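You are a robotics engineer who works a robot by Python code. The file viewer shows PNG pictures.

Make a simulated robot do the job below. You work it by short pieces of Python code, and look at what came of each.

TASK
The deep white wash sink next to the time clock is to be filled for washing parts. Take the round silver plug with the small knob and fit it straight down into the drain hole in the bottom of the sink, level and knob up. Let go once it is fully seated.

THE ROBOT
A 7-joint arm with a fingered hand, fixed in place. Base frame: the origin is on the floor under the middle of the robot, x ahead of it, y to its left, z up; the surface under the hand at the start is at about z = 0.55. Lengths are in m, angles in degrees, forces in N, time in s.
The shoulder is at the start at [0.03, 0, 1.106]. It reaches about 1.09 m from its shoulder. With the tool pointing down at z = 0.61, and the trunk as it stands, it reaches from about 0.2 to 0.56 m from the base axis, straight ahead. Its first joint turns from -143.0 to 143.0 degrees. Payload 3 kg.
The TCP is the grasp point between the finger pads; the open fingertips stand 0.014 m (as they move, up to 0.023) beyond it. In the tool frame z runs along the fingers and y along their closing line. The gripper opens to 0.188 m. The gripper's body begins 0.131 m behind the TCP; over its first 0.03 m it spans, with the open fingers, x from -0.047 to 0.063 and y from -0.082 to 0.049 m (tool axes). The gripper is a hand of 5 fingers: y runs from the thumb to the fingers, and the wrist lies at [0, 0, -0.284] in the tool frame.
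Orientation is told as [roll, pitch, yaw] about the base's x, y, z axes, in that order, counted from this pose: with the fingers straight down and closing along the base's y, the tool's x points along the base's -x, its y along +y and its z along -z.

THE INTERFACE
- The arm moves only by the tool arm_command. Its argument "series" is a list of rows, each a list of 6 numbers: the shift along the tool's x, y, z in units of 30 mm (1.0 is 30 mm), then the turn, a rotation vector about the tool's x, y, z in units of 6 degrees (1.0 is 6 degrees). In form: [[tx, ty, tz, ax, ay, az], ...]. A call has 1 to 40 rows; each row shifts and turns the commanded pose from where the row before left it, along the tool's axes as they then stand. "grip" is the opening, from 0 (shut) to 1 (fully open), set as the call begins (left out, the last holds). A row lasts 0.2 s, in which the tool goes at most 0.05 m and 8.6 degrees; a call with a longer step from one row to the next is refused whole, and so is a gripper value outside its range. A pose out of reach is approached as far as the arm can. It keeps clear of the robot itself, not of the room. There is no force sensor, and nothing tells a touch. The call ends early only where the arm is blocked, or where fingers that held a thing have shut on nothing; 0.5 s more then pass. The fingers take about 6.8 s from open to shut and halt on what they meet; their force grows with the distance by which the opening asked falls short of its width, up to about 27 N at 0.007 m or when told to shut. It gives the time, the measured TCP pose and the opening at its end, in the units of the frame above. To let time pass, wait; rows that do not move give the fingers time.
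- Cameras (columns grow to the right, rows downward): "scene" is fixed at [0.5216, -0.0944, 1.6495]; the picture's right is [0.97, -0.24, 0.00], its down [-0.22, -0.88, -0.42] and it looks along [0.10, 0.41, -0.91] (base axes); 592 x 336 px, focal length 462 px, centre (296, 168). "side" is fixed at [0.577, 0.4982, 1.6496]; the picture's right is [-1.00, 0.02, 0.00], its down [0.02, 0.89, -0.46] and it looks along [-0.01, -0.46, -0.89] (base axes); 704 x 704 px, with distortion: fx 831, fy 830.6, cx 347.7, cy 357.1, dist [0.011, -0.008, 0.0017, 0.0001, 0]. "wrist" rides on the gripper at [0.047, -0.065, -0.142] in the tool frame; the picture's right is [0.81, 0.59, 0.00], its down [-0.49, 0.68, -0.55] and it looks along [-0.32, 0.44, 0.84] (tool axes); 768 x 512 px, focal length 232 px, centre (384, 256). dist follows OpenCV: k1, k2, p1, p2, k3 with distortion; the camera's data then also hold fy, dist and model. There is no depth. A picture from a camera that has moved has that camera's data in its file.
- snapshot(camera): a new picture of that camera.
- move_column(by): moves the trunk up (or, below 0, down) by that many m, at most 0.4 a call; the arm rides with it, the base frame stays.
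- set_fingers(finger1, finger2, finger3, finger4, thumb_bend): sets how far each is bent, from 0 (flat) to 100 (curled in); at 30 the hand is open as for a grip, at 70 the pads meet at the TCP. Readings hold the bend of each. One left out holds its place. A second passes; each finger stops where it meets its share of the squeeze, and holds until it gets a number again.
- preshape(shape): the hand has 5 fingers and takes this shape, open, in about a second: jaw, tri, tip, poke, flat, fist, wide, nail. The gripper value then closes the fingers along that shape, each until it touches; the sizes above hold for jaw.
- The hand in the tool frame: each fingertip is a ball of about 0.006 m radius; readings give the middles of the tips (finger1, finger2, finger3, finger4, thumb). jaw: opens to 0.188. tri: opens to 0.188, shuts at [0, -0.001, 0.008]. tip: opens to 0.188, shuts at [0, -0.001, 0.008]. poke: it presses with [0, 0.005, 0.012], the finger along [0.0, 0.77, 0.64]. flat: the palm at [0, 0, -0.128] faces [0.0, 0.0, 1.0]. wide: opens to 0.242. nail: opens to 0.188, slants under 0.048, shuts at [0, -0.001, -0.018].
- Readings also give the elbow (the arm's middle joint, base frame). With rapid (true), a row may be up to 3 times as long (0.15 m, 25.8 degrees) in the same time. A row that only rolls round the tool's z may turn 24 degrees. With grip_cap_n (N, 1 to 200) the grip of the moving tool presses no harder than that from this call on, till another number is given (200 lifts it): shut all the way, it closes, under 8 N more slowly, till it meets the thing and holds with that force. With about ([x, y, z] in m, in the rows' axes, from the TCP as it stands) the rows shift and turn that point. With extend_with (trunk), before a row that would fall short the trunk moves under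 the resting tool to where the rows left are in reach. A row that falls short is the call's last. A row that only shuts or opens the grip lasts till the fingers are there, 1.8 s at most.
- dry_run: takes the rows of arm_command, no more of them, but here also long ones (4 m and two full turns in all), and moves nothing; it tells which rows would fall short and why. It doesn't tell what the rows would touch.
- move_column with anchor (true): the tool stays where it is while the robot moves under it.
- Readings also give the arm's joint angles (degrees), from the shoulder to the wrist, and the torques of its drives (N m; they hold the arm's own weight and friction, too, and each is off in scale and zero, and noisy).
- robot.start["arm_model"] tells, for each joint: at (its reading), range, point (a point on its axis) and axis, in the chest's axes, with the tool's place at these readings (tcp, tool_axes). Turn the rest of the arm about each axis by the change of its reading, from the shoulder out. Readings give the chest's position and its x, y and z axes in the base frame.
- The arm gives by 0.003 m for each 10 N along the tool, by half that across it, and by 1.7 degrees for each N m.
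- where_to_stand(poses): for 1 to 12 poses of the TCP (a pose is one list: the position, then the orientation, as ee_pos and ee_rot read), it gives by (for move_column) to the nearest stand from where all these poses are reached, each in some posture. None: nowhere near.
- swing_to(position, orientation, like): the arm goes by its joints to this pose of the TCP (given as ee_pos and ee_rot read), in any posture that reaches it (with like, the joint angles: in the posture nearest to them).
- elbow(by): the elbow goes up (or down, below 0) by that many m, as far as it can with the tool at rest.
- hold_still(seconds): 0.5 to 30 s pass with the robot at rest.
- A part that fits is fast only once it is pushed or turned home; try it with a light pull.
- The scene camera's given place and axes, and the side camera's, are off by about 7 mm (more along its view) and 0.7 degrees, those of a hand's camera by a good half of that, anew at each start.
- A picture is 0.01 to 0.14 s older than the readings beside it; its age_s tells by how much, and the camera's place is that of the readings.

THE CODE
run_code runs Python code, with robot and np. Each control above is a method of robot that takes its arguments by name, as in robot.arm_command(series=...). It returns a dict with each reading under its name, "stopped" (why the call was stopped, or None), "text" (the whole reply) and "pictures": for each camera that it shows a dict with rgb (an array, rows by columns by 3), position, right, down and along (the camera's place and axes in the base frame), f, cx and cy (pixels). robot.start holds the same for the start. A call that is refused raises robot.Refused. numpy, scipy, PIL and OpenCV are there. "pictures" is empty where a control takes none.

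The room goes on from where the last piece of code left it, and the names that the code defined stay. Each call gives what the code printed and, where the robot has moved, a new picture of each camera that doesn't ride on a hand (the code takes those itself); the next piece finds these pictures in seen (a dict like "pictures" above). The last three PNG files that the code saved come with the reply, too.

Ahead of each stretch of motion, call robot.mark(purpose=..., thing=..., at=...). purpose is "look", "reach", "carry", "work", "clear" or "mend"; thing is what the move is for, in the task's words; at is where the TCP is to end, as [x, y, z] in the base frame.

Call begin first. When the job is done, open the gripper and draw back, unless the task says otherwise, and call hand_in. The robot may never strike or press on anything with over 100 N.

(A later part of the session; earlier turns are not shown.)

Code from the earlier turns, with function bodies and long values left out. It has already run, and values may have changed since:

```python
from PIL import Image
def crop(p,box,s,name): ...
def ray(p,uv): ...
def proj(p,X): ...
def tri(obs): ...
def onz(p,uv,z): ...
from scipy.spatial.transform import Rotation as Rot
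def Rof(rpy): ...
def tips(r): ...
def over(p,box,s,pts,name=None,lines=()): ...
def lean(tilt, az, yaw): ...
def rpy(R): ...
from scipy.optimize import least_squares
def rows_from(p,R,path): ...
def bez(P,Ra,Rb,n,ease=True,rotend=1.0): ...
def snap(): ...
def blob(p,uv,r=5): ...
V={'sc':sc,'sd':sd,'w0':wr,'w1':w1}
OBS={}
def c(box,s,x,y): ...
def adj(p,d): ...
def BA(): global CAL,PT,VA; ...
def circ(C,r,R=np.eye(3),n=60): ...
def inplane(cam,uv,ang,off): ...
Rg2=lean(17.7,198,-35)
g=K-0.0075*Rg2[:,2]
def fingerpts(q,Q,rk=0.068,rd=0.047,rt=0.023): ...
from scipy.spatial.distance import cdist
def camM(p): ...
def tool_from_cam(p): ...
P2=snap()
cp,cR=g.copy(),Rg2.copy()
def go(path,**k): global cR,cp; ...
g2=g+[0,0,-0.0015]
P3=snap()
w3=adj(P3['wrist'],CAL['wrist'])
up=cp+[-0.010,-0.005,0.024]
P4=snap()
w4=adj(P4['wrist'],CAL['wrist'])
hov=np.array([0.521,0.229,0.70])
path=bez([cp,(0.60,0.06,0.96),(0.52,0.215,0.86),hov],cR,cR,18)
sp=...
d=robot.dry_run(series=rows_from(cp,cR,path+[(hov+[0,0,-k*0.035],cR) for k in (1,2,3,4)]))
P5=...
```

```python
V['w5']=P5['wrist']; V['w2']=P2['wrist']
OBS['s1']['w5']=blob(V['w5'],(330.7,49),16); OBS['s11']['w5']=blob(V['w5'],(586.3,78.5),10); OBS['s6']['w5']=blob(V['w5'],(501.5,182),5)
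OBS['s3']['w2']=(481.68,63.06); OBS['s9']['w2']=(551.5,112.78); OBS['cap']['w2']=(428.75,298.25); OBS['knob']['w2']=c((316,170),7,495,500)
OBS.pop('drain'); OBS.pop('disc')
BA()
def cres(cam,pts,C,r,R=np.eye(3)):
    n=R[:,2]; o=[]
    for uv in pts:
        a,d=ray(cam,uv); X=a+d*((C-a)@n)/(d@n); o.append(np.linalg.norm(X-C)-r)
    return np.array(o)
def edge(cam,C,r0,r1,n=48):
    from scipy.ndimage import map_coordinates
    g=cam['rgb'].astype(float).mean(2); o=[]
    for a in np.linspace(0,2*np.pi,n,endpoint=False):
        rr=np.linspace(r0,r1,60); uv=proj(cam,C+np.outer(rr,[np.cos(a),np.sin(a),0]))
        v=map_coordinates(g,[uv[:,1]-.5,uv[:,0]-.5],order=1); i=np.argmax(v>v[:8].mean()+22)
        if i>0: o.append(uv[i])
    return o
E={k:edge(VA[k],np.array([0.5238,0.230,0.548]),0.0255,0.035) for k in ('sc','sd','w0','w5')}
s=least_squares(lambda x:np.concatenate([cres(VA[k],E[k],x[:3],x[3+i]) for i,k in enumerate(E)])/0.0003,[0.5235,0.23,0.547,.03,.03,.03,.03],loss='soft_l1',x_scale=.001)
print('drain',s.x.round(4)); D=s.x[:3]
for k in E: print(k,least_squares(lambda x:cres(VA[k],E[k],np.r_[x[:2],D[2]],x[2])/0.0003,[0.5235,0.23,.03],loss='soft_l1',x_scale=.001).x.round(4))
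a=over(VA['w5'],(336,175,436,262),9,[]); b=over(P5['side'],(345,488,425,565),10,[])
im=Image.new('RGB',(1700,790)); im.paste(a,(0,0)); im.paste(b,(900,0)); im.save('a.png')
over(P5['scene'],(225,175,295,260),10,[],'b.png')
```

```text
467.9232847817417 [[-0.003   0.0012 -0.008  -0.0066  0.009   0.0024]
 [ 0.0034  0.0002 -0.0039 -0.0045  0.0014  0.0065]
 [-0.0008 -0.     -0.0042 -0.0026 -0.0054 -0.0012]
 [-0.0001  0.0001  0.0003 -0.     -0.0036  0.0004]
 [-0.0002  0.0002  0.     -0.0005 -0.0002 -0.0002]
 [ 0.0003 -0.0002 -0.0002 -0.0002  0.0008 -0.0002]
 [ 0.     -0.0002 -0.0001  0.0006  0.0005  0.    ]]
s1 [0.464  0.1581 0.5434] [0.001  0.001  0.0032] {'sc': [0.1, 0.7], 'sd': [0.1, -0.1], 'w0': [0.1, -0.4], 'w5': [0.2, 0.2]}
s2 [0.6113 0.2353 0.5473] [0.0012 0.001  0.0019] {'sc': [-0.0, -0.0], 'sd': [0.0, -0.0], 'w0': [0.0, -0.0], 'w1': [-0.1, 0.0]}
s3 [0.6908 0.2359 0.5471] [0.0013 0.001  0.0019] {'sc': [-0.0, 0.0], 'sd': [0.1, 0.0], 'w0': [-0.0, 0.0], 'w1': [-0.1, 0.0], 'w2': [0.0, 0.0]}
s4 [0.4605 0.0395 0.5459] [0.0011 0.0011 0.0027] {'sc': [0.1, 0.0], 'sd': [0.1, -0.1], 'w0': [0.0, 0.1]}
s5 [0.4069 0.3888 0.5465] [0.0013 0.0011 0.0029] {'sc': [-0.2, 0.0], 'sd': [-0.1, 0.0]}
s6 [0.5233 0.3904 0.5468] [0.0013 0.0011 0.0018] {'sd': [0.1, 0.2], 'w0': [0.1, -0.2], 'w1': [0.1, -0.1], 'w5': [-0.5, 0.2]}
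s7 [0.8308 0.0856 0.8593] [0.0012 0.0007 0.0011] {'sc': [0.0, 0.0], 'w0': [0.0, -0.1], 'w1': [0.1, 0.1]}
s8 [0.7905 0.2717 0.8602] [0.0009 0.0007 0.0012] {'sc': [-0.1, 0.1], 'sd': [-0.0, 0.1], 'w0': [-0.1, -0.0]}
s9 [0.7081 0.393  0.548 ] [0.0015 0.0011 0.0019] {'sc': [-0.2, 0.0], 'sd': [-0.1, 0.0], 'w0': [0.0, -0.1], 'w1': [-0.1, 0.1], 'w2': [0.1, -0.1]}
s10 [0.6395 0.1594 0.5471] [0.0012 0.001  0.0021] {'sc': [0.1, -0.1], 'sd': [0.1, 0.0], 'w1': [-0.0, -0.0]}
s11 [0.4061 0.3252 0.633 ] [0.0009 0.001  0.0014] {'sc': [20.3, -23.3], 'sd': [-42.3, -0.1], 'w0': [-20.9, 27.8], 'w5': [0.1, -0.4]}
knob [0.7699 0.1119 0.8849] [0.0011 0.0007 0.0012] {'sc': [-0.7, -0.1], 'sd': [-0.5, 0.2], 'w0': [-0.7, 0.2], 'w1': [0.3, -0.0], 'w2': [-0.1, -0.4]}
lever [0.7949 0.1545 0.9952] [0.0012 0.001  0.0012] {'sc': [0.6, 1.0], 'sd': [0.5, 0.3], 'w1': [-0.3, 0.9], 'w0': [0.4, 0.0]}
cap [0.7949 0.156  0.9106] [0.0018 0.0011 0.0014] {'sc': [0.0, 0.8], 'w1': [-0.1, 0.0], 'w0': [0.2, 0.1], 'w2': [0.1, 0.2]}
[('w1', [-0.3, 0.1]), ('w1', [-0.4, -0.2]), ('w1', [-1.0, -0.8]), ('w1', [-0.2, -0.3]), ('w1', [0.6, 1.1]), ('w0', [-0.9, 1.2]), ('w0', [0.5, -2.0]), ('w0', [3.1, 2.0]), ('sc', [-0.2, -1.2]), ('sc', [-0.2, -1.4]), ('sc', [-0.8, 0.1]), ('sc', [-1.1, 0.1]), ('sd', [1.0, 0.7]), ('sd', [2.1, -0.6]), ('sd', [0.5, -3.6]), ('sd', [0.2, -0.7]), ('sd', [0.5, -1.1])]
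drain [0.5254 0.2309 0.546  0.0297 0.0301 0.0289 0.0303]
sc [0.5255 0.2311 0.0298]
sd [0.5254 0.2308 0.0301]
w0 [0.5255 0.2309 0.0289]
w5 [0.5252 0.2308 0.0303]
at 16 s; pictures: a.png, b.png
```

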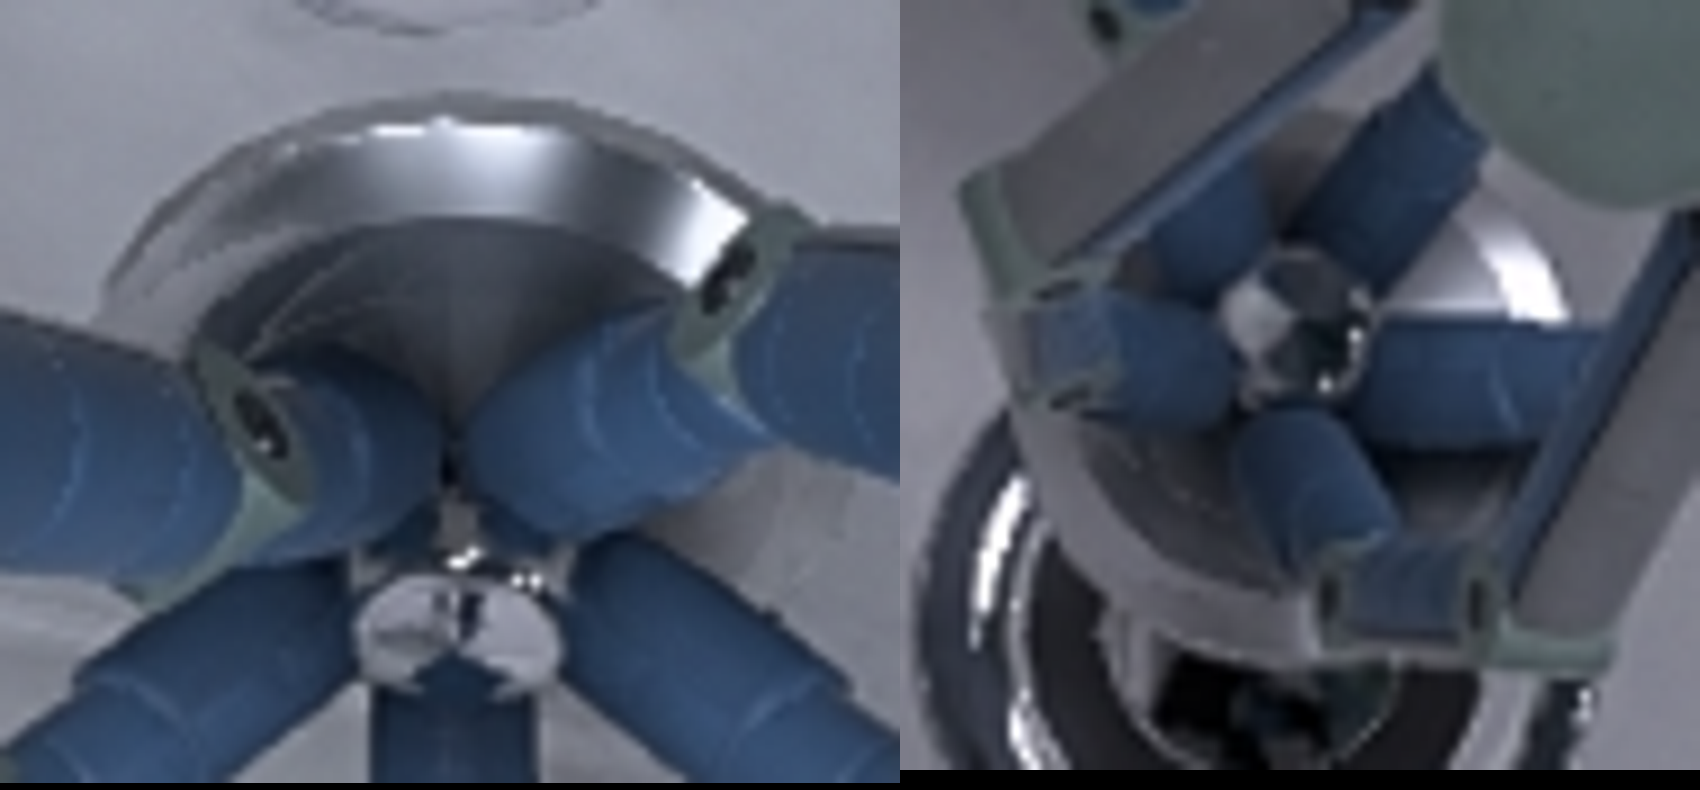

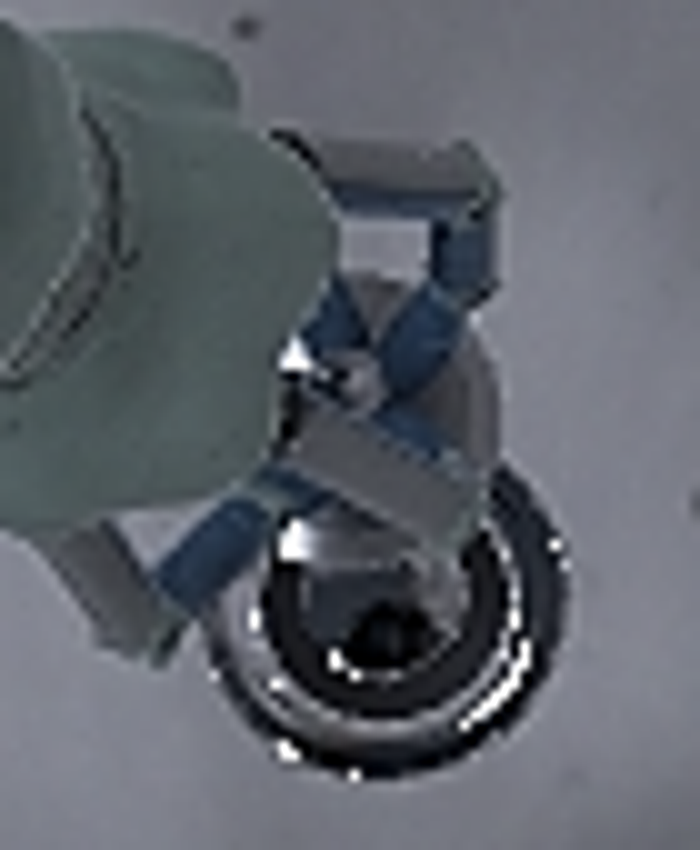

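```python
OBS['s5']['w5']=OBS['s11'].pop('w5'); BA()
E={k:edge(VA[k],np.array([0.5243,0.230,0.547]),0.0255,0.035) for k in ('sc','sd','w0','w5')}
s=least_squares(lambda x:np.concatenate([cres(VA[k],E[k],x[:3],x[3+i]) for i,k in enumerate(E)])/0.0003,[0.5235,0.23,0.547,.03,.03,.03,.03],loss='soft_l1',x_scale=.001)
print('drain',s.x.round(4)); D=s.x[:3]
cs=lambda b,s,L:[c(b,s,*q) for q in L]
ledge={'rim':[('w1',cs((346,190),12,[(485,143),(300,185),(180,295),(146,400),(200,530),(330,630),(620,652),(770,560),(829,420),(790,290),(660,180)])),
              ('sd',cs((105,320),8,[(430,183),(250,235),(140,420),(200,590),(370,647),(560,575),(657,390),(590,245)])),
              ('w0',cs((50,150),9,[(240,171),(122,265),(170,400),(350,520),(510,567),(616,470),(540,325),(400,220)]))],
       'plat':[('w1',cs((346,190),12,[(485,238),(320,280),(217,420),(260,545),(765,450),(700,320),(730,555)])),
               ('sd',cs((105,320),8,[(598,380),(560,495),(460,572),(565,275)])),('w2',cs((316,170),7,[(500,173),(400,186),(620,192)]))],
       'knob':[(k,uv) for k,uv in OBS['knob'].items()]}
held={'rim':[('w5',cs((336,175),9,[(455,91),(300,122),(180,200),(105,295),(600,112),(720,172)])),
             ('sd',cs((345,488),10,[(420,108),(620,235),(668,318),(400,667),(270,632),(170,548),(112,430)])),
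             ('sc',cs((225,175),10,[(375,272),(485,350),(499,420),(380,567)]))],
      'plat':[('w5',cs((336,175),9,[(455,216),(330,243),(240,300),(580,230),(670,274)])),
              ('sd',cs((345,488),10,[(575,245),(607,312),(370,600),(270,565),(190,480)]))],
      'knob':[('w5',c((336,175),9,459,636)),('sd',c((345,488),10,395,321)),('sc',c((225,175),10,345,378))]}
def pres(cams,ob,C,R,sh):
    n=R[:,2]; o=[]
    for k,pts in ob['rim']: o+=list(cres(cams[k],pts,C,sh[0],R)/0.0004)
    for k,pts in ob['plat']: o+=list(cres(cams[k],pts,C+n*sh[2],sh[1],R)/0.0004)
    for k,uv in ob['knob']: o+=list((proj(cams[k],C+n*sh[3])-uv)/0.5)
    return o
rv=lambda a:Rot.from_rotvec([a[0],a[1],0]).as_matrix()
s=least_squares(lambda x:np.r_[pres(VA,ledge,x[4:7],np.eye(3),x[:4]),pres(VA,held,x[7:10],rv(x[10:]),x[:4])],[.034,.027,.004,.022,.77,.1115,.8625,.525,.23,.679,0,0],loss='soft_l1',x_scale=.001)
SH=s.x[:4]; Cl=s.x[4:7]; Ch=s.x[7:10]; th=s.x[10:]
print(s.cost,'shape',SH.round(4),'ledge',Cl.round(4),'held',Ch.round(4),'tilt',np.degrees(th).round(1),np.sqrt(np.diag(np.linalg.inv(s.jac.T@s.jac))).round(4))
```

```text
18.241060048807192 [[-0.0021  0.0004 -0.0082 -0.008   0.0076  0.0028]
 [ 0.0027  0.0022 -0.0045 -0.0019  0.0027  0.0058]
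 [-0.0009  0.0006 -0.0036  0.001  -0.0059 -0.0014]
 [-0.0001  0.0001  0.0001 -0.0005 -0.0029  0.0002]
 [-0.0001  0.0002 -0.     -0.0004  0.     -0.0001]
 [ 0.0001 -0.0001  0.      0.0002  0.0004 -0.0001]
 [ 0.0001 -0.0003 -0.0001  0.001   0.0006 -0.0001]]
s1 [0.4634 0.158  0.5465] [0.0009 0.0009 0.0022] {'sc': [0.1, 0.1], 'sd': [0.1, -0.1], 'w0': [0.1, -0.1], 'w5': [0.1, 0.1]}
s2 [0.6104 0.2344 0.5476] [0.001  0.0009 0.0018] {'sc': [-0.0, -0.0], 'sd': [0.0, -0.0], 'w0': [0.0, 0.1], 'w1': [-0.0, -0.0]}
s3 [0.6898 0.2351 0.5473] [0.0011 0.0009 0.0017] {'sc': [-0.0, 0.1], 'sd': [0.1, 0.0], 'w0': [-0.0, 0.1], 'w1': [-0.1, 0.0], 'w2': [0.0, 0.0]}
s4 [0.4596 0.0387 0.5472] [0.001  0.001  0.0023] {'sc': [0.1, 0.0], 'sd': [0.1, -0.1], 'w0': [0.0, 0.1]}
s5 [0.4063 0.388  0.5478] [0.001  0.001  0.0015] {'sc': [-0.1, -0.2], 'sd': [-0.2, -0.0], 'w5': [0.0, -0.1]}
s6 [0.5226 0.3894 0.5472] [0.0011 0.001  0.0015] {'sd': [-0.1, 0.0], 'w0': [0.0, -0.0], 'w1': [0.1, -0.0], 'w5': [-0.1, -0.0]}
s7 [0.8305 0.0855 0.8588] [0.0011 0.0007 0.0011] {'sc': [0.1, -0.0], 'w0': [0.0, -0.1], 'w1': [0.0, 0.1]}
s8 [0.7902 0.2715 0.8595] [0.0009 0.0007 0.0012] {'sc': [-0.1, 0.1], 'sd': [0.0, 0.1], 'w0': [-0.2, 0.0]}
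s9 [0.7071 0.3921 0.5476] [0.0012 0.001  0.0018] {'sc': [-0.1, 0.1], 'sd': [-0.1, 0.0], 'w0': [0.0, 0.0], 'w1': [-0.1, 0.1], 'w2': [0.1, -0.1]}
s10 [0.6386 0.1586 0.5477] [0.001  0.0009 0.0019] {'sc': [0.1, -0.1], 'sd': [0.1, 0.0], 'w1': [-0.0, -0.0]}
s11 [0.3364 0.3108 0.5471] [0.001  0.001  0.0025] {'sc': [0.1, -0.0], 'sd': [0.0, 0.0], 'w0': [-0.1, -0.1]}
knob [0.7697 0.1118 0.8847] [0.0011 0.0007 0.0012] {'sc': [-0.7, -0.1], 'sd': [-0.6, 0.3], 'w0': [-0.9, 0.2], 'w1': [0.3, 0.0], 'w2': [-0.1, -0.5]}
lever [0.795  0.1545 0.9945] [0.0012 0.0009 0.0012] {'sc': [0.6, 1.0], 'sd': [0.4, 0.4], 'w1': [-0.2, 0.9], 'w0': [0.3, -0.1]}
cap [0.7949 0.1559 0.91  ] [0.0018 0.0011 0.0014] {'sc': [0.1, 0.7], 'w1': [-0.1, 0.1], 'w0': [0.1, 0.1], 'w2': [0.2, 0.1]}
[('w1', [-0.1, -0.1]), ('w1', [-0.1, -0.1]), ('w1', [-1.0, -0.6]), ('w1', [-0.3, -0.2]), ('w1', [0.5, 0.9]), ('w0', [-0.7, 0.8]), ('w0', [0.4, -1.6]), ('w0', [3.0, 1.5]), ('sc', [0.0, -1.2]), ('sc', [-0.1, -1.5]), ('sc', [-0.7, 0.0]), ('sc', [-1.0, -0.0]), ('sd', [0.5, 0.5]), ('sd', [1.8, -1.2]), ('sd', [0.2, -4.3]), ('sd', [-0.0, -0.6]), ('sd', [0.2, -1.0])]
drain [0.5245 0.23   0.5473 0.0298 0.0302 0.0287 0.03  ]
57.83469433990983 shape [0.0342 0.027  0.0042 0.0227] ledge [0.7694 0.1119 0.8625] held [0.5249 0.2333 0.68  ] tilt [2.7 1. ] [0.0001 0.0002 0.0004 0.0004 0.0002 0.0001 0.0003 0.0003 0.0002 0.0004
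 0.0159 0.0188]
at 16 s; pictures: none, as the robot has not moved
```

```python
for keys in (('w5',),('sd',),('sc',),('w5','sd')):
    ob={n:[(k,v) for k,v in L if k in keys] for n,L in held.items()}
    s=least_squares(lambda x:np.r_[pres(VA,ob,x[:3],rv(x[3:]),SH),(x[2]-0.6785)/0.001],[.525,.23,.679,0,0],loss='soft_l1',x_scale=.001)
    print(keys,s.x[:3].round(4),np.degrees(s.x[3:]).round(1),round(s.cost,1))
low=np.array([0.5203,0.2263,0.585])
robot.mark(purpose='carry',thing='round silver plug',at=[0.5203,0.2263,0.573])
r6=go(bez([cp,[*low[:2],0.65],low],cR,cR,9))
P6=snap(); w6=adj(P6['wrist'],CAL['wrist'])
over(w6,(316,150,456,290),7,[],'a.png')
over(P6['side'],(330,500,430,600),9,[],'b.png')
over(P6['scene'],(233,205,293,265),12,[],'c.png')
```

```text
('w5',) [0.526  0.2335 0.6798] [ 3.6 -1.7] 6.0
('sd',) [0.525  0.2327 0.6784] [1.6 0.3] 6.8
('sc',) [0.5243 0.234  0.6786] [4.  1.9] 2.7
('w5', 'sd') [0.5252 0.2332 0.68  ] [2.4 0.3] 13.8
t: 18.3
ee_pos: [0.5208, 0.2287, 0.5855]
ee_rot: [14.4, -10.5, -36.2]
finger_gap: 0.0163
shape: jaw
bend: [68.0, 67.0, 67.0, 68.0, 67.0]
fingertips: [[0.0114, -0.0041, 0.0077], [0.0078, 0.0111, 0.0066], [-0.0074, 0.0096, 0.0067], [-0.0122, -0.0037, 0.0068], [-0.0001, -0.0116, 0.0064]]
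joint angles: [-28.0, 35.0, 1.0, 15.1, 32.0, -1.2, -61.2]
joint torques: [1.11, -16.44, 0.21, -2.64, -0.2, -0.29, 0.02]
elbow: [0.3812, 0.1796, 1.0892]
joints allow a turn about the tool's z of: [310.0, -260.0]
trunk travel left (down, up): [-0.214, 0.276]
chest position: [0.0008, 0.0007, 1.1879]
chest axes: [[1.0, 0.0, 0.0], [0.0, 1.0, 0.0], [0.0, 0.0, 1.0]]
aim [0.5203 0.2263 0.585 ] [ 14.3 -10.5 -36.3]
at 18 s; pictures: scene, side, a.png, b.png, c.png
```

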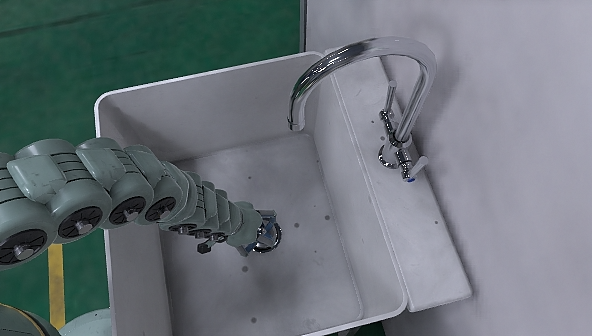

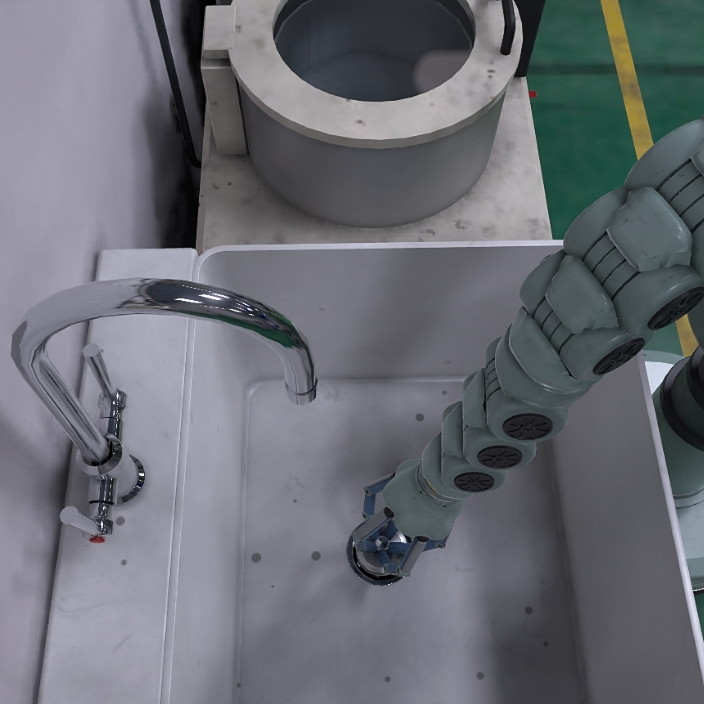

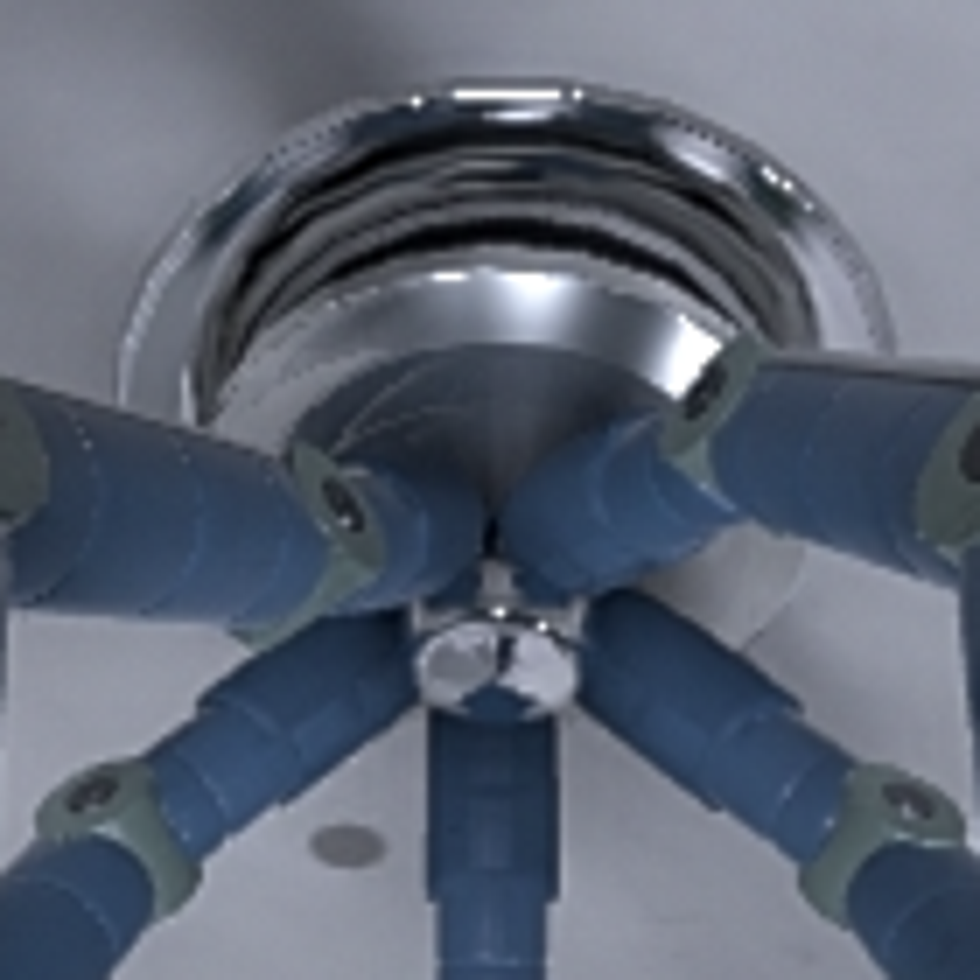

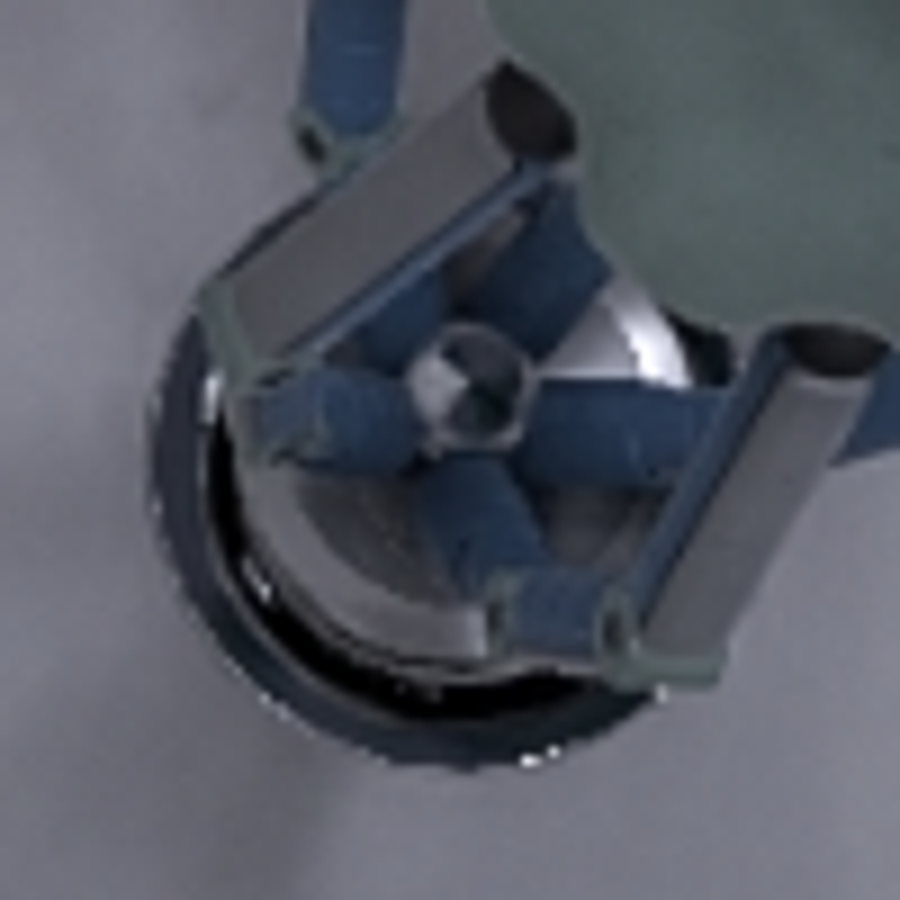

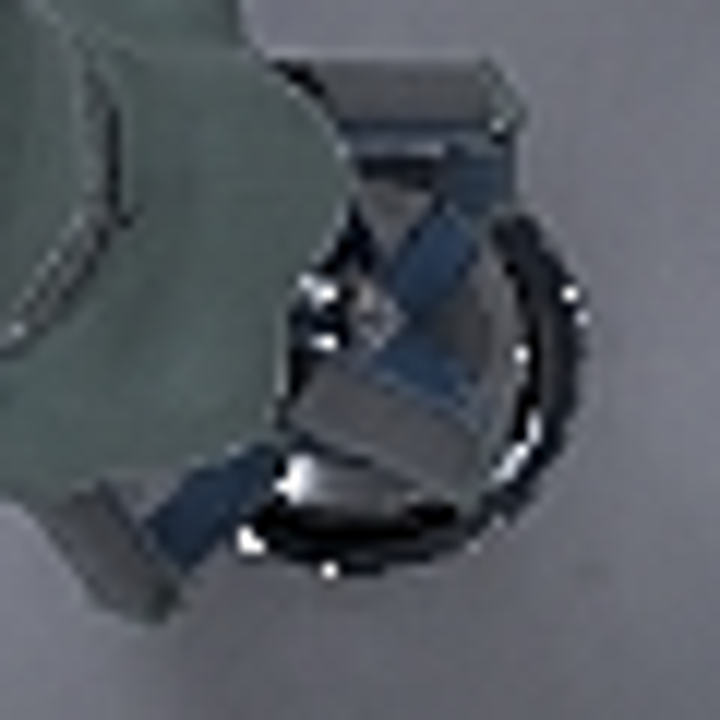

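```python
V['w6']=P6['wrist']
OBS['s2']['w6']=blob(V['w6'],c((316,150),7,349,846),8)
for k,r in (('s1',22),('s6',8),('s10',5)):
    u=proj(w6,PT[k]); print(k,u.round(1), blob(V['w6'],u,r) if r<u[1]<500 else None)
OBS['s1']['w6']=blob(V['w6'],proj(w6,PT['s1']),22)
import io,contextlib
with contextlib.redirect_stdout(io.StringIO()) as f: BA()
print('\n'.join(f.getvalue().split('\n')[:11]))
s=least_squares(lambda x:np.concatenate([cres(VA[k],E[k],x[:3],x[3+i]) for i,k in enumerate(E)])/0.0003,[0.5235,0.23,0.547,.03,.03,.03,.03],loss='soft_l1',x_scale=.001)
print('drain',s.x.round(4)); D=s.x[:3]
ring=cs((316,150),7,[(510,76),(330,115),(190,215),(117,370),(700,112),(830,210),(895,345)])
print('ring w6',least_squares(lambda x:cres(VA['w6'],ring,np.r_[x[:2],0.5478],x[2]),[.52,.23,.045]).x.round(4))
held6={'rim':[('w6',held['rim'][0][1]),('sd',cs((330,500),9,[(620,278),(670,325),(690,380),(430,659),(320,618),(255,535),(228,430)]))],
       'plat':[('w6',held['plat'][0][1]),('sd',cs((330,500),9,[(615,325),(640,375),(430,607),(345,570),(295,490)]))],
       'knob':[('w6',held['knob'][0][1]),('sd',c((330,500),9,470,381)),('sc',c((233,205),12,355,313))]}
s=least_squares(lambda x:pres(VA,held6,x[:3],rv(x[3:]),SH),[.525,.23,.565,0,0],loss='soft_l1',x_scale=.001)
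C6=s.x[:3]; print(C6.round(4),np.degrees(s.x[3:]).round(1),round(s.cost,1))
R6=rv(s.x[3:]); L=[circ(C6,SH[0],R6),circ(C6+R6[:,2]*SH[2],SH[1],R6),circ(C6+R6[:,2]*SH[3],.0085,R6),circ(D,.0455),circ(D,.03)]
over(VA['w6'],(316,150,456,290),7,[],'a.png',L); over(VA['w6'],(0,0,768,512),1.5,list(PT.values()),'b.png')
```

```text
s1 [303.3  98.9] (np.float64(303.79), np.float64(101.72))
s6 [539.2 252.2] (np.float64(539.84), np.float64(252.77))
s10 [292.8 271.4] (np.float64(304.76), np.float64(276.05))
50.326216190157325 [[-0.0033 -0.0001 -0.0085 -0.0085  0.0093  0.0022]
 [ 0.0038  0.0018 -0.0048 -0.0027  0.0009  0.006 ]
 [-0.0006  0.0003 -0.0035 -0.0007 -0.0064 -0.0028]
 [-0.0001  0.      0.0002  0.0002 -0.0027  0.0008]
 [-0.0002  0.0002 -0.0001 -0.0003 -0.0004 -0.0002]
 [ 0.0001  0.      0.0004 -0.0003  0.0004 -0.0004]
 [-0.     -0.0002 -0.0001  0.0006  0.0002 -0.0001]
 [ 0.0002 -0.     -0.001  -0.0002  0.0007 -0.0002]]
s1 [0.4643 0.1583 0.5461] [0.001  0.0008 0.0021] {'sc': [0.1, -0.1], 'sd': [0.1, -0.1], 'w0': [-0.1, 0.1], 'w5': [0.2, 0.2], 'w6': [-0.1, -0.2]}
s2 [0.6117 0.2332 0.5395] [0.0012 0.001  0.0025] {'sc': [0.2, 1.2], 'sd': [-0.1, 0.1], 'w0': [0.3, -0.8], 'w1': [-1.8, -1.2], 'w6': [3.4, 0.9]}
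s3 [0.6909 0.2353 0.5458] [0.0012 0.0009 0.0018] {'sc': [-0.0, 0.0], 'sd': [0.1, 0.0], 'w0': [-0.0, 0.0], 'w1': [-0.1, 0.1], 'w2': [-0.0, 0.0]}
drain [0.5254 0.2303 0.5464 0.03   0.0302 0.0288 0.0301]
ring w6 [0.5242 0.2315 0.0457]
[0.5243 0.2311 0.562 ] [ 3.  -2.2] 17.4
at 18 s; pictures: a.png, b.png
```

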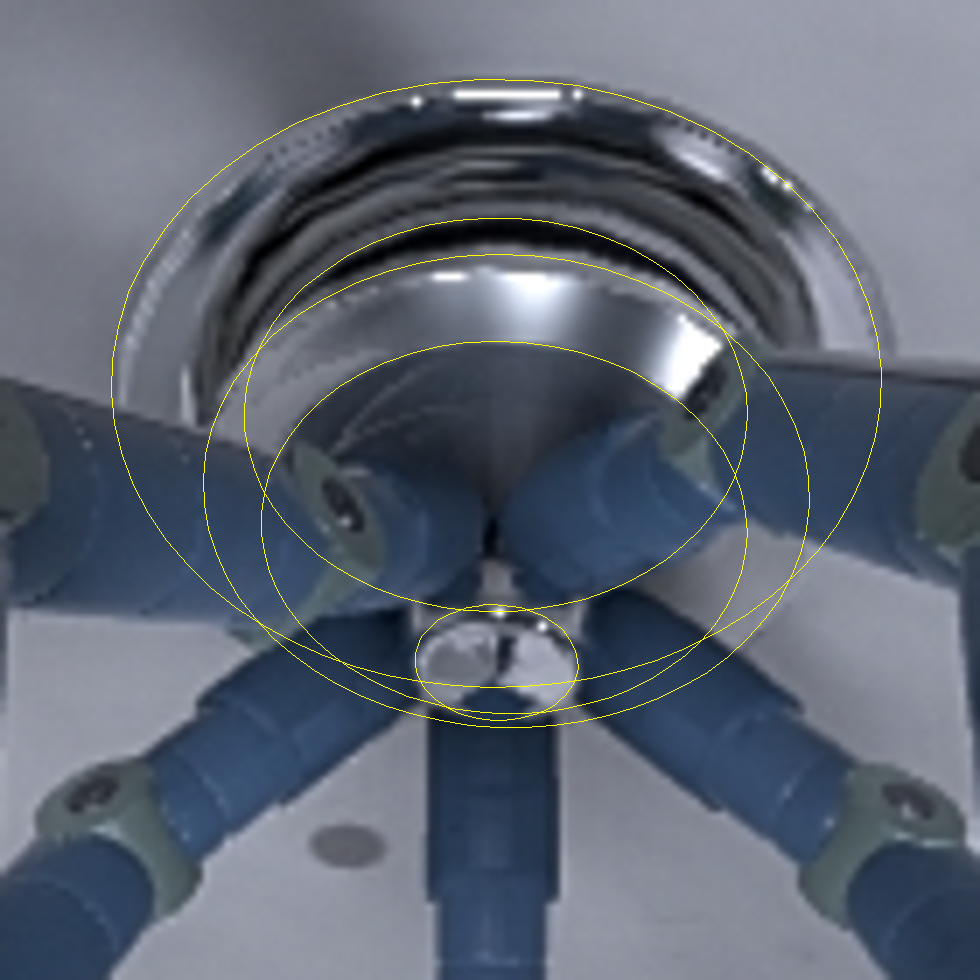

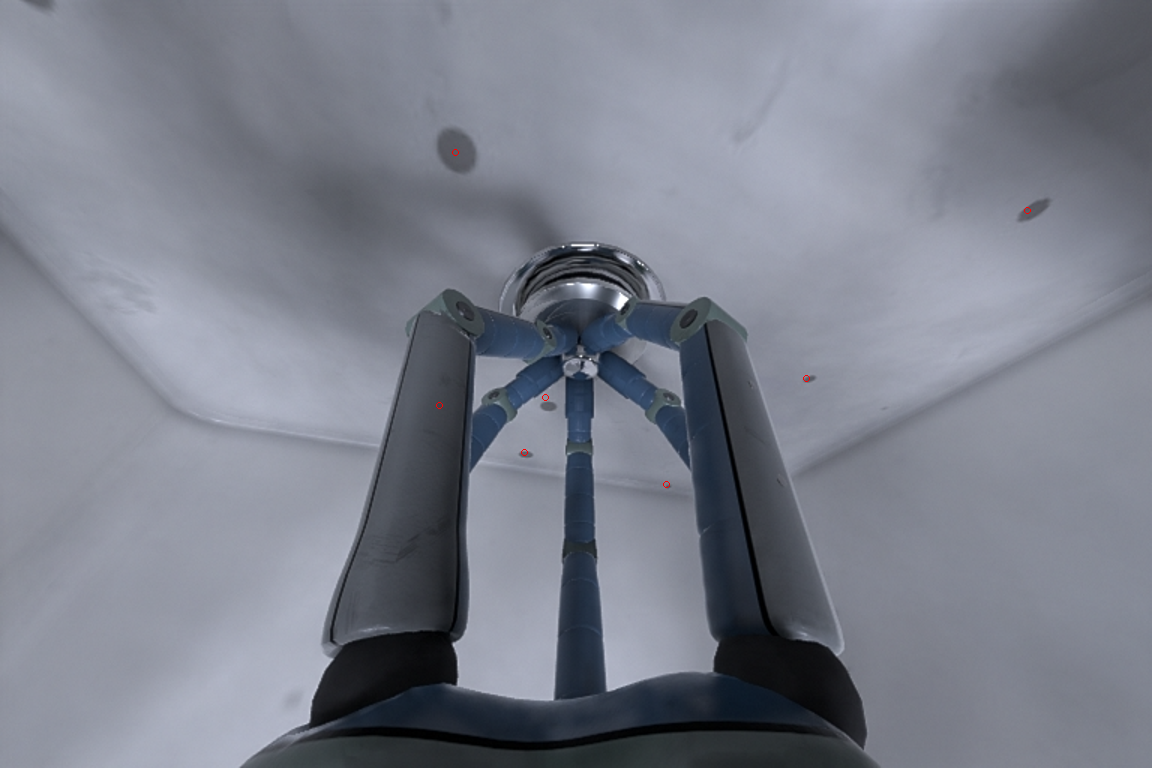

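```python
OBS['s2']['w6']=c((316,150),7,349,846); OBS['s3']['w6']=blob(V['w6'],(350.7,303),7); OBS['s5']['w6']=blob(V['w6'],(689,140),15); OBS['s6']['w6']=(539.84,252.77)
with contextlib.redirect_stdout(io.StringIO()) as f: BA()
print('\n'.join(f.getvalue().split('\n')[:15]))
s=least_squares(lambda x:np.concatenate([cres(VA[k],E[k],x[:3],x[3+i]) for i,k in enumerate(E)])/0.0003,[0.5235,0.23,0.547,.03,.03,.03,.03],loss='soft_l1',x_scale=.001)
print('drain',s.x.round(4)); D=s.x[:3]
print('ring w6',least_squares(lambda x:cres(VA['w6'],ring,np.r_[x[:2],PT['s1'][2]],x[2]),[.52,.23,.045]).x.round(4))
s=least_squares(lambda x:pres(VA,held6,x[:3],rv(x[3:]),SH),[.525,.23,.565,0,0],loss='soft_l1',x_scale=.001)
C6=s.x[:3]; print(C6.round(4),np.degrees(s.x[3:]).round(1),round(s.cost,1))
s=least_squares(lambda x:pres(VA,held,x[:3],rv(x[3:]),SH),[.525,.23,.68,0,0],loss='soft_l1',x_scale=.001)
print(s.x[:3].round(4),np.degrees(s.x[3:]).round(1),round(s.cost,1))
capo={'w5':cs((316,90),6,[(420,210),(340,248),(309,325),(340,398),(420,430),(495,398),(528,325),(500,248)]),'sd':cs((330,500),8,[(403,282),(279,408),(403,530),(530,408)]),'sc':cs((233,205),12,[(366,260),(265,358),(366,456),(468,358)])}
print('cap',least_squares(lambda x:np.concatenate([cres(VA[k],capo[k],x[:3],x[3]) for k in capo]),[.52,.23,.55,.02],x_scale=.001).x.round(4))
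```

```text
20.503462778281364 [[-0.0021  0.001  -0.008  -0.0071  0.0076  0.0033]
 [ 0.0027  0.0017 -0.0046 -0.0025  0.0027  0.0058]
 [-0.001   0.0004 -0.0038 -0.0001 -0.0053 -0.0009]
 [-0.0001  0.0001  0.0001 -0.0003 -0.0034 -0.    ]
 [-0.0001  0.0002 -0.     -0.0003  0.0001 -0.    ]
 [ 0.0001  0.0001  0.0001 -0.0004  0.0011 -0.0004]
 [ 0.0001 -0.0003 -0.0001  0.0011  0.0007 -0.    ]
 [-0.0001 -0.0002 -0.0001  0.0002 -0.0007  0.0004]]
s1 [0.4635 0.1586 0.5484] [0.0008 0.0007 0.0016] {'sc': [0.0, -0.0], 'sd': [0.1, -0.2], 'w0': [-0.1, -0.0], 'w5': [0.0, 0.3], 'w6': [0.1, -0.1]}
s2 [0.6104 0.2348 0.5477] [0.0009 0.0007 0.0012] {'sc': [-0.0, 0.0], 'sd': [0.0, 0.1], 'w0': [0.1, 0.1], 'w1': [-0.1, -0.1], 'w6': [-0.1, 0.1]}
s3 [0.6899 0.2354 0.5476] [0.0009 0.0008 0.0012] {'sc': [0.0, 0.1], 'sd': [0.1, 0.0], 'w0': [-0.0, 0.1], 'w1': [-0.1, 0.0], 'w2': [0.0, -0.0], 'w6': [0.0, 0.0]}
s4 [0.4596 0.0392 0.5477] [0.0009 0.0009 0.002 ] {'sc': [0.1, 0.0], 'sd': [0.1, -0.0], 'w0': [0.0, 0.1]}
s5 [0.4065 0.3883 0.5482] [0.0008 0.0008 0.0012] {'sc': [-0.1, -0.1], 'sd': [-0.3, -0.0], 'w5': [0.1, -0.1], 'w6': [-0.0, 0.0]}
s6 [0.5226 0.3897 0.5479] [0.0009 0.0008 0.0012] {'sd': [-0.1, 0.0], 'w0': [0.0, -0.0], 'w1': [0.2, -0.0], 'w5': [-0.0, -0.1], 'w6': [-0.1, 0.0]}
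s7 [0.8303 0.0856 0.859 ] [0.001  0.0007 0.001 ] {'sc': [0.1, -0.0], 'w0': [0.0, -0.1], 'w1': [0.1, 0.1]}
drain [0.5245 0.2305 0.5481 0.0298 0.0301 0.0287 0.03  ]
ring w6 [0.5238 0.2306 0.0453]
[0.5236 0.2307 0.5626] [ 4. -1.] 12.5
[0.5249 0.2336 0.6804] [2.9 1. ] 17.8
cap [0.5247 0.2305 0.5506 0.0207]
at 18 s; pictures: none, as the robot has not moved
```

```python
dR=Rot.from_euler('x',-2.5,degrees=True).as_matrix()
off=np.array([0.003,0.002,-0.0215])   # plug centre from TCP
base=cp+off-dR@off+[0.0004,-0.0002,0]
Rn=dR@cR
path=[((cp+base)/2+[0,0,-0.002],Rot.from_euler('x',-1.25,degrees=True).as_matrix()@cR)]+[(base+[0,0,-z],Rn) for z in (0.0045,0.007,0.009,0.011,0.012,0.013)]
robot.mark(purpose='work',thing='round silver plug into the drain hole',at=path[-1][0].tolist())
r7=go(path)
P7=snap()
def look(P):
    over(P['wrist'],(316,150,456,290),7,[],'a.png')
    over(P['side'],(330,500,430,600),9,[],'b.png')
    over(P['scene'],(233,205,293,265),12,[],'c.png')
def locate(P):
    cam=adj(P['wrist'],CAL['wrist']); ob={}
    for k,r in (('s1',24),('s3',7),('s5',16),('s6',8)): ob[k]=blob(cam,proj(cam,PT[k]),r)
    s=least_squares(lambda d:np.r_[np.concatenate([(proj(adj(cam,d),PT[k])-ob[k])/0.2 for k in ob]),d[:3]/0.005,d[3:]/0.01],np.zeros(6),x_scale=.001,loss='soft_l1')
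    cam=adj(cam,s.x); q,Q=tool_from_cam(adj(cam,-CAL['wrist'])); print('seen tcp',q.round(4),rpy(Q).round(1),round(s.cost,1)); return cam
locate(P6); w7=locate(P7); look(P7)
```

```text
t: 20.2
ee_pos: [0.5223, 0.2274, 0.5742]
ee_rot: [12.5, -12.2, -35.7]
finger_gap: 0.0163
shape: jaw
bend: [68.0, 67.0, 68.0, 68.0, 67.0]
fingertips: [[0.0114, -0.0041, 0.0077], [0.0078, 0.0111, 0.0066], [-0.0074, 0.0096, 0.0067], [-0.0107, -0.0043, 0.0069], [-0.0001, -0.0116, 0.0064]]
joint angles: [-46.3, 37.0, 11.1, 12.6, 43.2, 1.4, -71.6]
joint torques: [1.36, -10.38, 1.92, 0.57, -0.22, 0.22, -0.04]
elbow: [0.3539, 0.2049, 1.0692]
joints allow a turn about the tool's z of: [250.0, -220.0]
trunk travel left (down, up): [-0.214, 0.276]
chest position: [0.0001, -0.0015, 1.1913]
chest axes: [[1.0, 0.0, 0.0001], [0.0, 1.0, 0.0], [-0.0001, 0.0, 1.0]]
aim [0.5207 0.227  0.5721] [ 12.2 -12.  -35.9]
seen tcp [0.521  0.2278 0.584 ] [ 14.4 -10.6 -36.5] 0.8
seen tcp [0.5215 0.227  0.5722] [ 12.6 -12.3 -36. ] 0.4
at 20 s; pictures: scene, side, a.png, b.png, c.png
```

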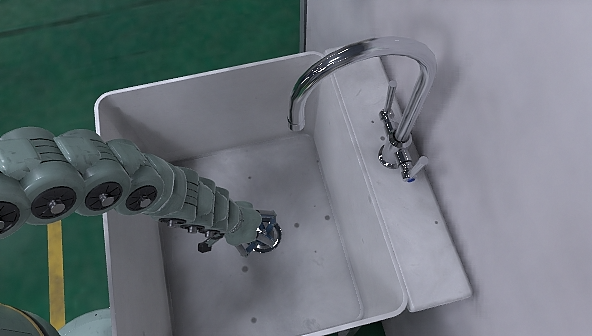

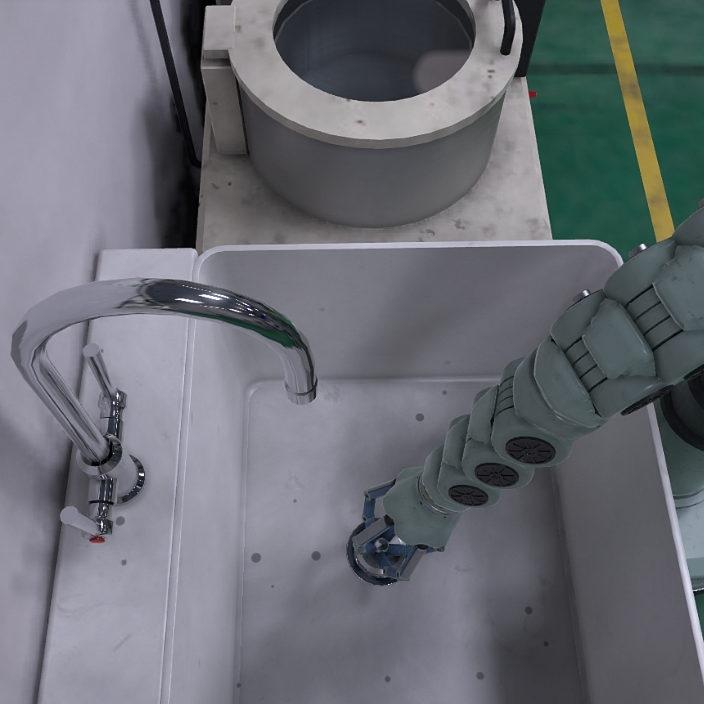

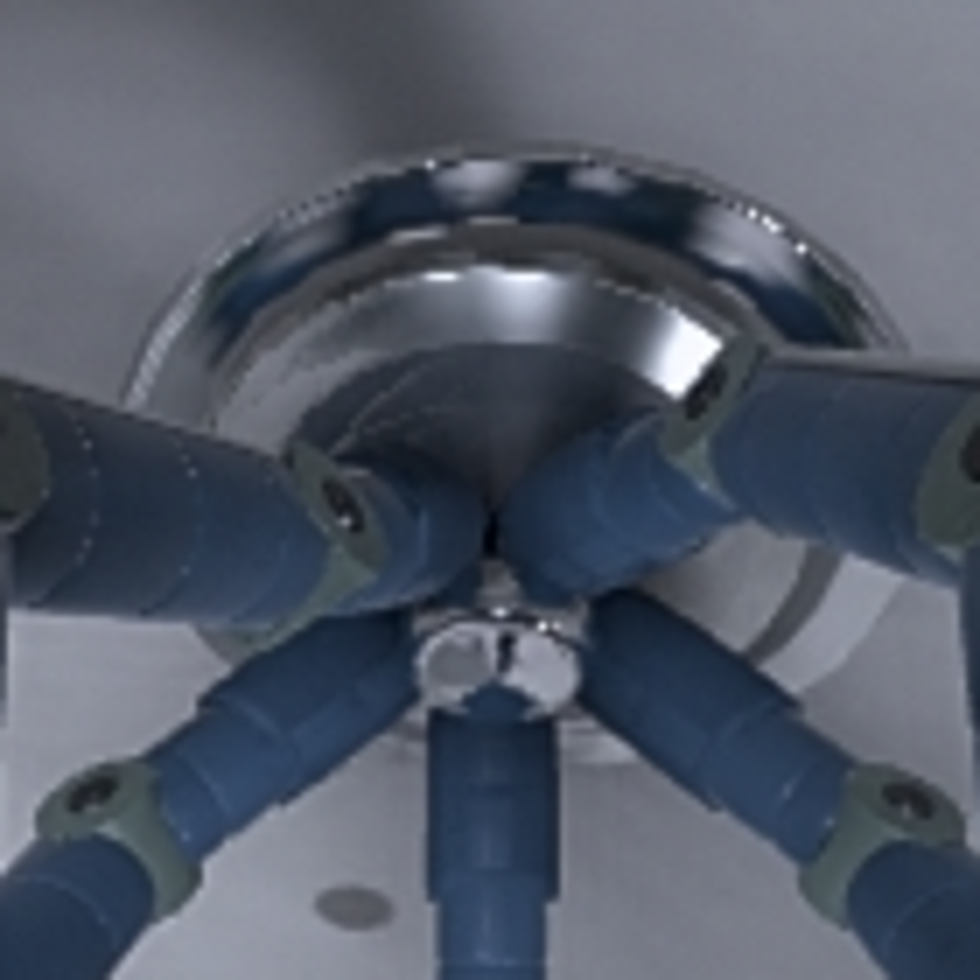

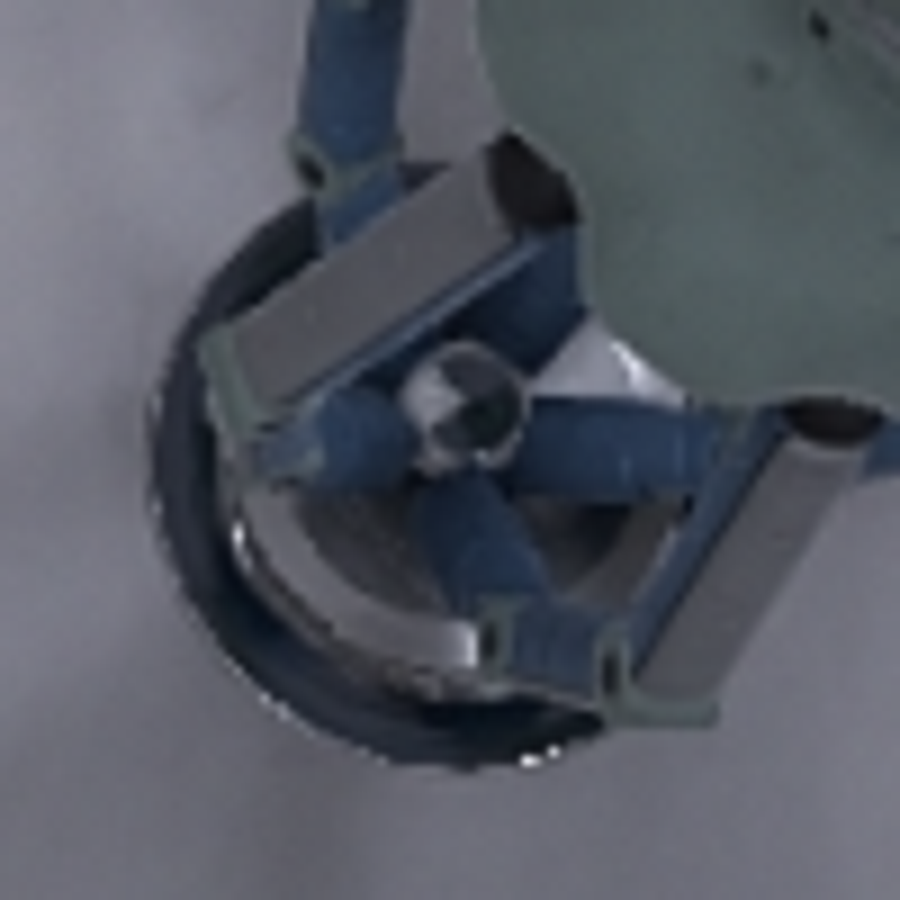

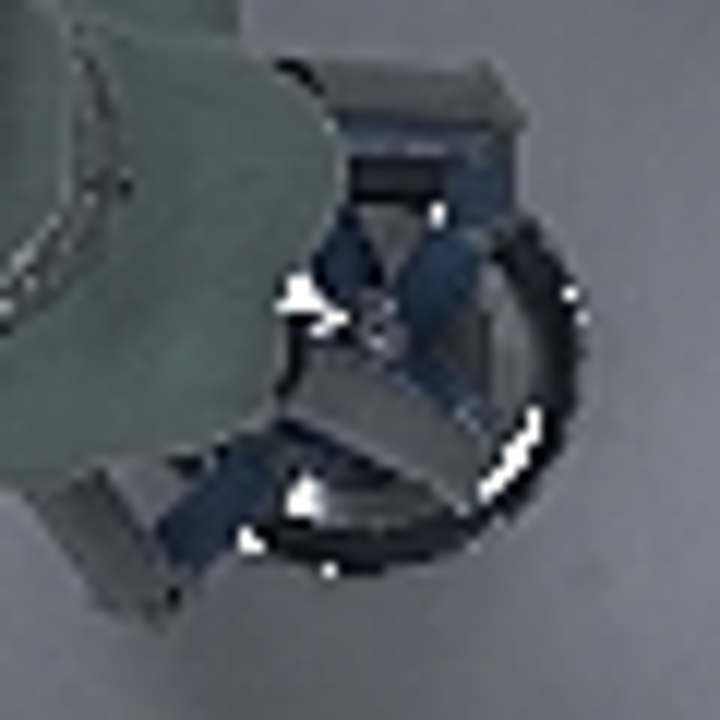

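```python
ring7=cs((316,150),7,[(530,143),(340,180),(200,280),(122,400),(700,172),(830,255),(905,345),(880,635),(810,695),(600,762),(215,650)])
s=least_squares(lambda x:cres(w7,ring7,np.r_[x[:2],0.548],x[2])/.0004,[.52,.23,.045],loss='soft_l1',x_scale=.001); print('ring',s.x.round(4),s.fun.round(1))
VA['w7']=w7
held7={'rim':[('w7',held['rim'][0][1]+cs((316,150),7,[(803,550),(785,605),(755,645)])),('sd',cs((330,500),9,[(430,676),(320,632),(250,540),(560,672)]))],
       'plat':[('w7',held['plat'][0][1]),('sd',cs((330,500),9,[(430,620),(345,585),(295,510),(610,550),(565,598)]))],
       'knob':[('w7',c((316,150),7,498,668)),('sd',c((330,500),9,467,399)),('sc',c((233,205),12,360,323))]}
s=least_squares(lambda x:pres(VA,held7,x[:3],rv(x[3:]),SH),[.525,.23,.552,0,0],loss='soft_l1',x_scale=.001)
C7=s.x[:3]; print(C7.round(4),np.degrees(s.x[3:]).round(1),round(s.cost,1),s.fun.round(1))
R7=rv(s.x[3:]); L=[circ(C7,SH[0],R7),circ(C7+R7[:,2]*SH[2],SH[1],R7),circ(C7+R7[:,2]*SH[3],.0085,R7),circ(D,.0455)]
over(w7,(316,150,456,290),7,[],'a.png',L); over(adj(P7['side'],CAL['side']),(330,500,430,600),9,[],'b.png',L)
```

```text
ring [0.5244 0.2313 0.046 ] [ 0.8  0.  -1.5  1.6  0.8 -1.6 -1.7  1.3  1.1 -2.3 -0.2]
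[0.524  0.2291 0.5502] [ 1.4 -1.6] 14.8 [ 2.1  1.5  0.1  0.8  1.4 -0.2 -2.5 -0.3  0.7 -0.5  0.5 -0.4  4.1 -0.5
 -1.3 -1.9  0.1 -0.7 -0.1  1.5 -0.8 -0.3  1.2  0.5 -0.3  0.3  1.3 -0.7
  2.1]
at 20 s; pictures: a.png, b.png
```

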